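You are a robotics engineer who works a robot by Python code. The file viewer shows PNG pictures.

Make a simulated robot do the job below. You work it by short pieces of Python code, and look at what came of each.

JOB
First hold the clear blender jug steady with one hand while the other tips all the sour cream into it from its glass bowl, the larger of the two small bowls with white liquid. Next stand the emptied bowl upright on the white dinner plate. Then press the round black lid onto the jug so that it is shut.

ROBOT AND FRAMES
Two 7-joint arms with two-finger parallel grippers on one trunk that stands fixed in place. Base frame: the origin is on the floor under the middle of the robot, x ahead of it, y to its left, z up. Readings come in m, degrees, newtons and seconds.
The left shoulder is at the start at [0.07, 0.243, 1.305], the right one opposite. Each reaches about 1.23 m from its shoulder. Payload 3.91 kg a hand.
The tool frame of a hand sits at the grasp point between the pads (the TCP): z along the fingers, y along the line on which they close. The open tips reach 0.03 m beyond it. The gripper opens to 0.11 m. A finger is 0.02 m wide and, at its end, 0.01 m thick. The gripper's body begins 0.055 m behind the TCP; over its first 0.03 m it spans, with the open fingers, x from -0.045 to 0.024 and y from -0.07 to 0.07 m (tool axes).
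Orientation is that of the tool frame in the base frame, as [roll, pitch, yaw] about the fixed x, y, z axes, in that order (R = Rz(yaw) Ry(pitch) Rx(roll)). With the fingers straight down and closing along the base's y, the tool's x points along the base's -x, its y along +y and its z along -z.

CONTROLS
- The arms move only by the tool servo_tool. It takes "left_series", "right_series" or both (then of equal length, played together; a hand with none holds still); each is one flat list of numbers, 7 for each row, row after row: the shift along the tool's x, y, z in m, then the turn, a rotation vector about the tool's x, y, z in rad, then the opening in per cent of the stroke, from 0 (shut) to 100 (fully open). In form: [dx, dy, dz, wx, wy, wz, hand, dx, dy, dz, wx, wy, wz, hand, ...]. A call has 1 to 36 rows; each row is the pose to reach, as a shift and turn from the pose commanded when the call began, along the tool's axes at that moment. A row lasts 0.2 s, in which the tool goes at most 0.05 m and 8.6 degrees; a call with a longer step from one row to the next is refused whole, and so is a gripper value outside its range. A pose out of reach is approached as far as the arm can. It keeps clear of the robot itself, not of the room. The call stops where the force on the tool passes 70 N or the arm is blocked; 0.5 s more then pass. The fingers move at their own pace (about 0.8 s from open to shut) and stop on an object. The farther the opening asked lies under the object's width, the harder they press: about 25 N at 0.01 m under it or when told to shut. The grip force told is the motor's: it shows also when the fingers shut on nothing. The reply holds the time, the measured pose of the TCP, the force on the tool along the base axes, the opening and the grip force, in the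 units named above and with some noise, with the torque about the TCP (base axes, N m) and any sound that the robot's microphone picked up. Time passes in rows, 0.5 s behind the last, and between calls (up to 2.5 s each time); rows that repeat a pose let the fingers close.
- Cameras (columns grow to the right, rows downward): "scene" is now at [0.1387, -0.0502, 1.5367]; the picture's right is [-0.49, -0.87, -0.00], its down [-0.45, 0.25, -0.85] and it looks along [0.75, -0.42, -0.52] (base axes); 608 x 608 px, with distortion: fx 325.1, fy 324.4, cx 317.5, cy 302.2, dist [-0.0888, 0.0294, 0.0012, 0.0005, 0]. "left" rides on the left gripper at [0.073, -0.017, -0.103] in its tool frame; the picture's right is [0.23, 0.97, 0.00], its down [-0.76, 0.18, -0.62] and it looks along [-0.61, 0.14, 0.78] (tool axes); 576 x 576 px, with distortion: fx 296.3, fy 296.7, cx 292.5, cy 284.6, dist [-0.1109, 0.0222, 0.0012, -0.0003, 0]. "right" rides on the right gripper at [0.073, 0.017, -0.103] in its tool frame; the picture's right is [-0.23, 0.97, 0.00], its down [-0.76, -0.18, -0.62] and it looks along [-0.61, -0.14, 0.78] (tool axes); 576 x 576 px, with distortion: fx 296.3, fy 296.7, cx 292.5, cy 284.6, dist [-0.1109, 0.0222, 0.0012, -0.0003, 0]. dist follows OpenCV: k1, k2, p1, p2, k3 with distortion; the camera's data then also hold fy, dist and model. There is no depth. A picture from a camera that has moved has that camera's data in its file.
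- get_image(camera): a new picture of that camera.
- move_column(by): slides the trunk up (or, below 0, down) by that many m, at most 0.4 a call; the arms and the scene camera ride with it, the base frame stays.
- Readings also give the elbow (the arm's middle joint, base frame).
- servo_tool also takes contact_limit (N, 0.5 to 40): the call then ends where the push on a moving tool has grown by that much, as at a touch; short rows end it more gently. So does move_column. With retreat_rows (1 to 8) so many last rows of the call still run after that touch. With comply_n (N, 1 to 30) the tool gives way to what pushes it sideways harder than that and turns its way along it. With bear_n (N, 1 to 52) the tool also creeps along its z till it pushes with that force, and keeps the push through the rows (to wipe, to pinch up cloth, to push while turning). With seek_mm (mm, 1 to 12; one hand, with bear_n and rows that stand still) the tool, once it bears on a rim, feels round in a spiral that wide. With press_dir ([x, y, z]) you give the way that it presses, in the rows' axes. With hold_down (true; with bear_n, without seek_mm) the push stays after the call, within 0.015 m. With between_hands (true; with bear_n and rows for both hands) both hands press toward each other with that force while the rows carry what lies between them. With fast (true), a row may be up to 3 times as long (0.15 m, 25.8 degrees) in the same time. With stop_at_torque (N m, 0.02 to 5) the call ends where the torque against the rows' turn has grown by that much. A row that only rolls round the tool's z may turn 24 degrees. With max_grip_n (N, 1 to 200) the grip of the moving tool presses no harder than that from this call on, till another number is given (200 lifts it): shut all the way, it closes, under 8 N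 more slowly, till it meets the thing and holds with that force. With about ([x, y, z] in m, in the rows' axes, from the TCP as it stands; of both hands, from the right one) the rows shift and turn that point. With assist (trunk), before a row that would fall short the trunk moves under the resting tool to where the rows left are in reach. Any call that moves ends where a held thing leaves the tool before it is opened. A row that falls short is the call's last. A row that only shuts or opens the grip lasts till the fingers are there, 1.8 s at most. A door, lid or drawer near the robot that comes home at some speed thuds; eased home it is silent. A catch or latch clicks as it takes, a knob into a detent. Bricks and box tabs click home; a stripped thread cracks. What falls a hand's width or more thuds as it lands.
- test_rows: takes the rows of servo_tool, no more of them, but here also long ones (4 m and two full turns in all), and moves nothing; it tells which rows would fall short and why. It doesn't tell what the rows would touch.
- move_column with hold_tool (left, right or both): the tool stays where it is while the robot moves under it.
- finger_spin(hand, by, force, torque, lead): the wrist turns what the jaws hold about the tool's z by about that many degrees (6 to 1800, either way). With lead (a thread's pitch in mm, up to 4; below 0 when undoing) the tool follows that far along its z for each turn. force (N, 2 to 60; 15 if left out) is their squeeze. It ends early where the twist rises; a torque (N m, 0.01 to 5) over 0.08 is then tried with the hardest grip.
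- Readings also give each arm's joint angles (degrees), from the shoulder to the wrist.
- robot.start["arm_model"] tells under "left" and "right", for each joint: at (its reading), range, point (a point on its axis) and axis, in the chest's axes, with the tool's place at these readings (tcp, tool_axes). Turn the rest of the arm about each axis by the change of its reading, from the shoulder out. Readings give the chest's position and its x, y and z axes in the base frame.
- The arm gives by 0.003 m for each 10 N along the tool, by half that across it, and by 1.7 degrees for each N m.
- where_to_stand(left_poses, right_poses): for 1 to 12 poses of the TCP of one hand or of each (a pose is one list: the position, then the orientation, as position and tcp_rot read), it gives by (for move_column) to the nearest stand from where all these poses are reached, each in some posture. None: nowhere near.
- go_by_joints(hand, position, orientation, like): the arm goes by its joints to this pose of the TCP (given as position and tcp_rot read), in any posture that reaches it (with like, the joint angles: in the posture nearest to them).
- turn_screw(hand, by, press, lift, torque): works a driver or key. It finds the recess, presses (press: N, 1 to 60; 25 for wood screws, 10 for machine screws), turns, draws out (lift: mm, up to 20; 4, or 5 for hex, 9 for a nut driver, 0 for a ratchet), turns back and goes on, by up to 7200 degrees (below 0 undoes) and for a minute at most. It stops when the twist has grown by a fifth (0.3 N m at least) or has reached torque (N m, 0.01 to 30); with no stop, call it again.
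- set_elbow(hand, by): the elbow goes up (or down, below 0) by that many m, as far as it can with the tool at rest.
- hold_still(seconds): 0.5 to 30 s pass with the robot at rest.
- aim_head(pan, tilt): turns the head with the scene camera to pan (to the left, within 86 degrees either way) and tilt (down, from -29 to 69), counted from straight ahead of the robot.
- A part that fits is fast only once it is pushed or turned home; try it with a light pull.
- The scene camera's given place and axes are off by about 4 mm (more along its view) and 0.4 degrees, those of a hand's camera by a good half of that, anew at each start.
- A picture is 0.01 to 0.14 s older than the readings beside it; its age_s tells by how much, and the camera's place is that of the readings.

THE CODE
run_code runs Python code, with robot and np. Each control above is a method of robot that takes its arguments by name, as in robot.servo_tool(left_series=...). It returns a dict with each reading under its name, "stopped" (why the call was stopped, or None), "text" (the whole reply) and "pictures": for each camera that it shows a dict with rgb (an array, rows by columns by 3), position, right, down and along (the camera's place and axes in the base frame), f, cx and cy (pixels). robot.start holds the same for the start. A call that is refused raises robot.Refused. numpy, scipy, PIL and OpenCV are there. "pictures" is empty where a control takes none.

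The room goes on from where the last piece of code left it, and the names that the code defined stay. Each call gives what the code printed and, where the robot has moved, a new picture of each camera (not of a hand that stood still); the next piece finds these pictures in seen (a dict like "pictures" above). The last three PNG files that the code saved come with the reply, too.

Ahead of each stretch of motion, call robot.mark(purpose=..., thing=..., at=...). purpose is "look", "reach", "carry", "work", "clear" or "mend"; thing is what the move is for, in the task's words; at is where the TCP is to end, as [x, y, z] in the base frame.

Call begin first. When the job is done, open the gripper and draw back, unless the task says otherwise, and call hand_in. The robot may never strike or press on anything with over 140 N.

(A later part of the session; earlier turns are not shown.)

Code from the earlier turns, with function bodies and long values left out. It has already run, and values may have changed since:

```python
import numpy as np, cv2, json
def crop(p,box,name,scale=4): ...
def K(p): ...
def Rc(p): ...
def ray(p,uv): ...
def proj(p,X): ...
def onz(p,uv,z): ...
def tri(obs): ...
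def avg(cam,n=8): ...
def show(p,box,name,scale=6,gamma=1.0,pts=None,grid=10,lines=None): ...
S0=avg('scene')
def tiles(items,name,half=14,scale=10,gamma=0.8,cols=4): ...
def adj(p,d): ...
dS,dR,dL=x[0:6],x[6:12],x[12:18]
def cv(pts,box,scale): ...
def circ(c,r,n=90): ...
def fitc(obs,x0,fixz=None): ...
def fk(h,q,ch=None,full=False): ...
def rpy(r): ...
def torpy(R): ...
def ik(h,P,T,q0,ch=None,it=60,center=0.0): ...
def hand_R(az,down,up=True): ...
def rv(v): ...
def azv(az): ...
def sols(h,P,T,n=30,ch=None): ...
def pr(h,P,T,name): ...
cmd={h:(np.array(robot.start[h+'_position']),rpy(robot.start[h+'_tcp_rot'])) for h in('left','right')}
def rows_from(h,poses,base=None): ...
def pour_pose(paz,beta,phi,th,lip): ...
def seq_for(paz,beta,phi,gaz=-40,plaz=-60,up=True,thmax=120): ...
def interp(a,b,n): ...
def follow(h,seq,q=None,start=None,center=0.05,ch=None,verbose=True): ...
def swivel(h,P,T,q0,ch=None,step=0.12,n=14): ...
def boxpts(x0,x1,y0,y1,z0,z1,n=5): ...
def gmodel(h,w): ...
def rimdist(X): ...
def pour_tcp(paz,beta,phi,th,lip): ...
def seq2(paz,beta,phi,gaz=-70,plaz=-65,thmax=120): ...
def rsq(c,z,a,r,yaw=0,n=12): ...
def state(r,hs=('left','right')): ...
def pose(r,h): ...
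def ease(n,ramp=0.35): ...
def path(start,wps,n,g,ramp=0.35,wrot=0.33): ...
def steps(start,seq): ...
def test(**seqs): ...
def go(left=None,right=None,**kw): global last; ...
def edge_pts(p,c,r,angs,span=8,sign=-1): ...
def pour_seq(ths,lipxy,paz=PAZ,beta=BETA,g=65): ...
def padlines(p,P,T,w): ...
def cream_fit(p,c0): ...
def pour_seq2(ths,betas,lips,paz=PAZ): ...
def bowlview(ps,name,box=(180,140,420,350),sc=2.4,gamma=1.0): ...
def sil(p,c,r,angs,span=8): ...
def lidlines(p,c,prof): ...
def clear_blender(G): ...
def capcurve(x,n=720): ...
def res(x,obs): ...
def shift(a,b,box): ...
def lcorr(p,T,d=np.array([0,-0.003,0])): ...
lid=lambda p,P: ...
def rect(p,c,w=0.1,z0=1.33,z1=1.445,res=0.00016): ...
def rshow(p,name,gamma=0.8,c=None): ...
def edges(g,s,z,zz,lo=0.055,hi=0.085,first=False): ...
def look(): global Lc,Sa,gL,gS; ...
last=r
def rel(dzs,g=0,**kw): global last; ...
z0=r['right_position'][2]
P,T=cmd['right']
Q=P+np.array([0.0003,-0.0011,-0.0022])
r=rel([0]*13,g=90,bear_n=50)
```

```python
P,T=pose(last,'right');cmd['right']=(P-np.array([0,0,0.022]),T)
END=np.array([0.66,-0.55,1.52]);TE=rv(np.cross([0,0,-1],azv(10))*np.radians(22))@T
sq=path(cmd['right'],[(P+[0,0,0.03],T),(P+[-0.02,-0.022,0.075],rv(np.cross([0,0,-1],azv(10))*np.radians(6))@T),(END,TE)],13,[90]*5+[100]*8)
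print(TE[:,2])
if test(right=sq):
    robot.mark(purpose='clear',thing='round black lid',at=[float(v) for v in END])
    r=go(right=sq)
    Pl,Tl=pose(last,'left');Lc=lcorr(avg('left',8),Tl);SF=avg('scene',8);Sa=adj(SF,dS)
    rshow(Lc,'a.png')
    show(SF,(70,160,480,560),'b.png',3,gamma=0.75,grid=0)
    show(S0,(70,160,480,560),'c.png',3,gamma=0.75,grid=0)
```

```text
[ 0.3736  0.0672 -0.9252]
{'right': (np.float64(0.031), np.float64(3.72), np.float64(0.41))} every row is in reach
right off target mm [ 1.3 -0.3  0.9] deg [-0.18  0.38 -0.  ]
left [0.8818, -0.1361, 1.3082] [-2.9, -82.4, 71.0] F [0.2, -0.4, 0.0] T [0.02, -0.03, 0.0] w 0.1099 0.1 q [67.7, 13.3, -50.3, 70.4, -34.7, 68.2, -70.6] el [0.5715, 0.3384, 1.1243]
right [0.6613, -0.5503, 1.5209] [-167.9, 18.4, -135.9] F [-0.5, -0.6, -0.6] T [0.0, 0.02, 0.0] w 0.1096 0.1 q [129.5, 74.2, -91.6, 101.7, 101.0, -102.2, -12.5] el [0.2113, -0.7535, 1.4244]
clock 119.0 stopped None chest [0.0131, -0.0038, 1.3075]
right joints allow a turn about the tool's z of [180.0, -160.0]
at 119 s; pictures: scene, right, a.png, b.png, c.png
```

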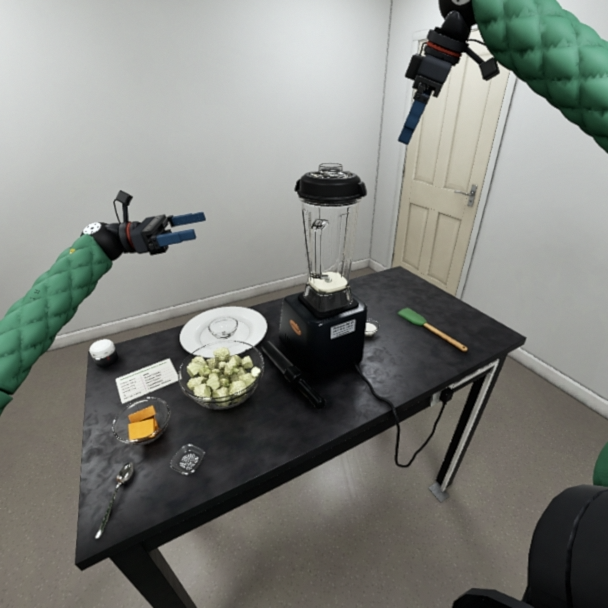

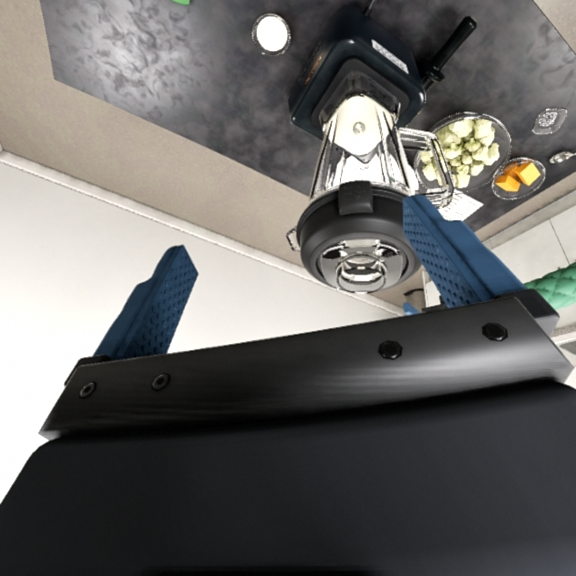

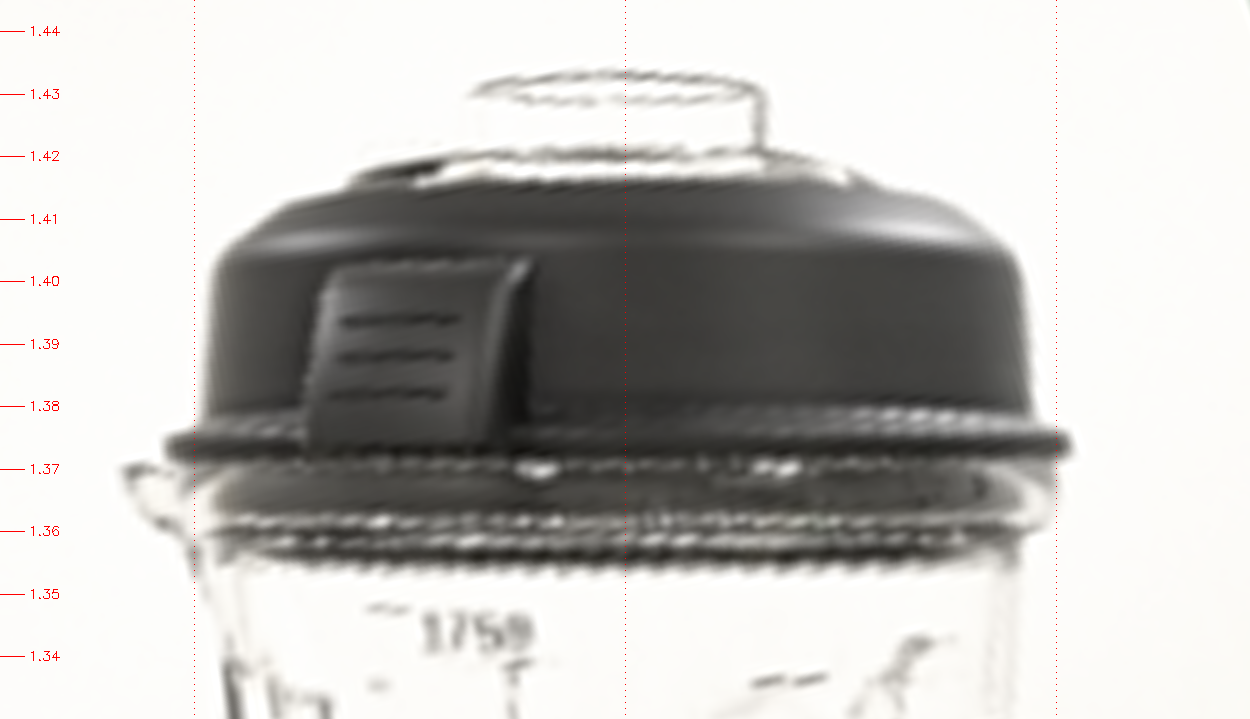

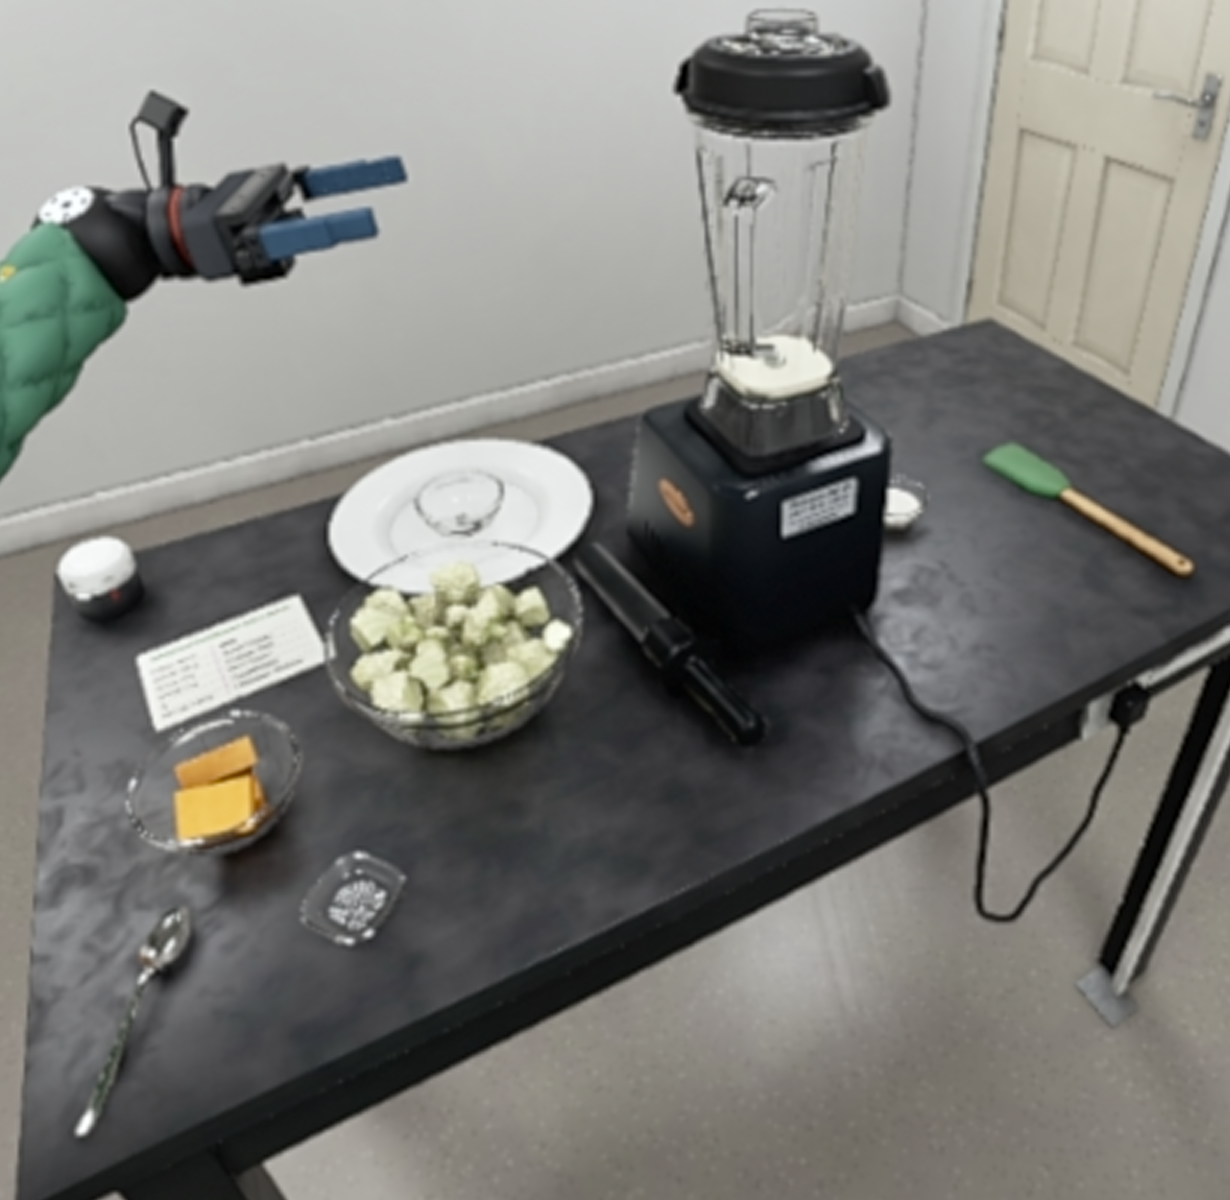

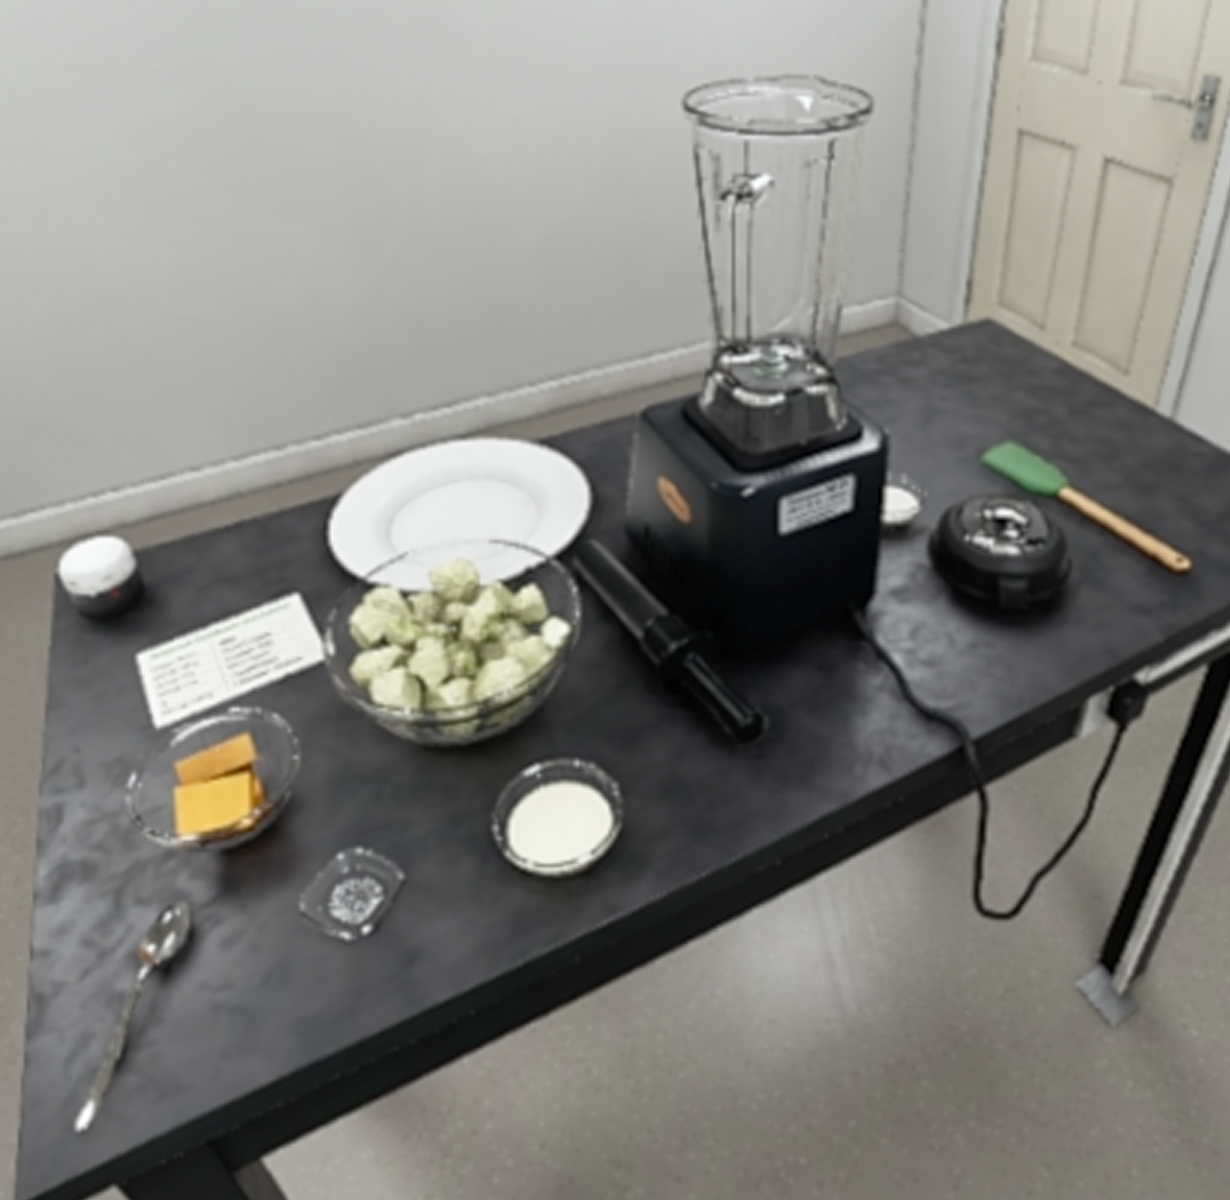

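Request:
hand_in()

```text
Handed in.
```

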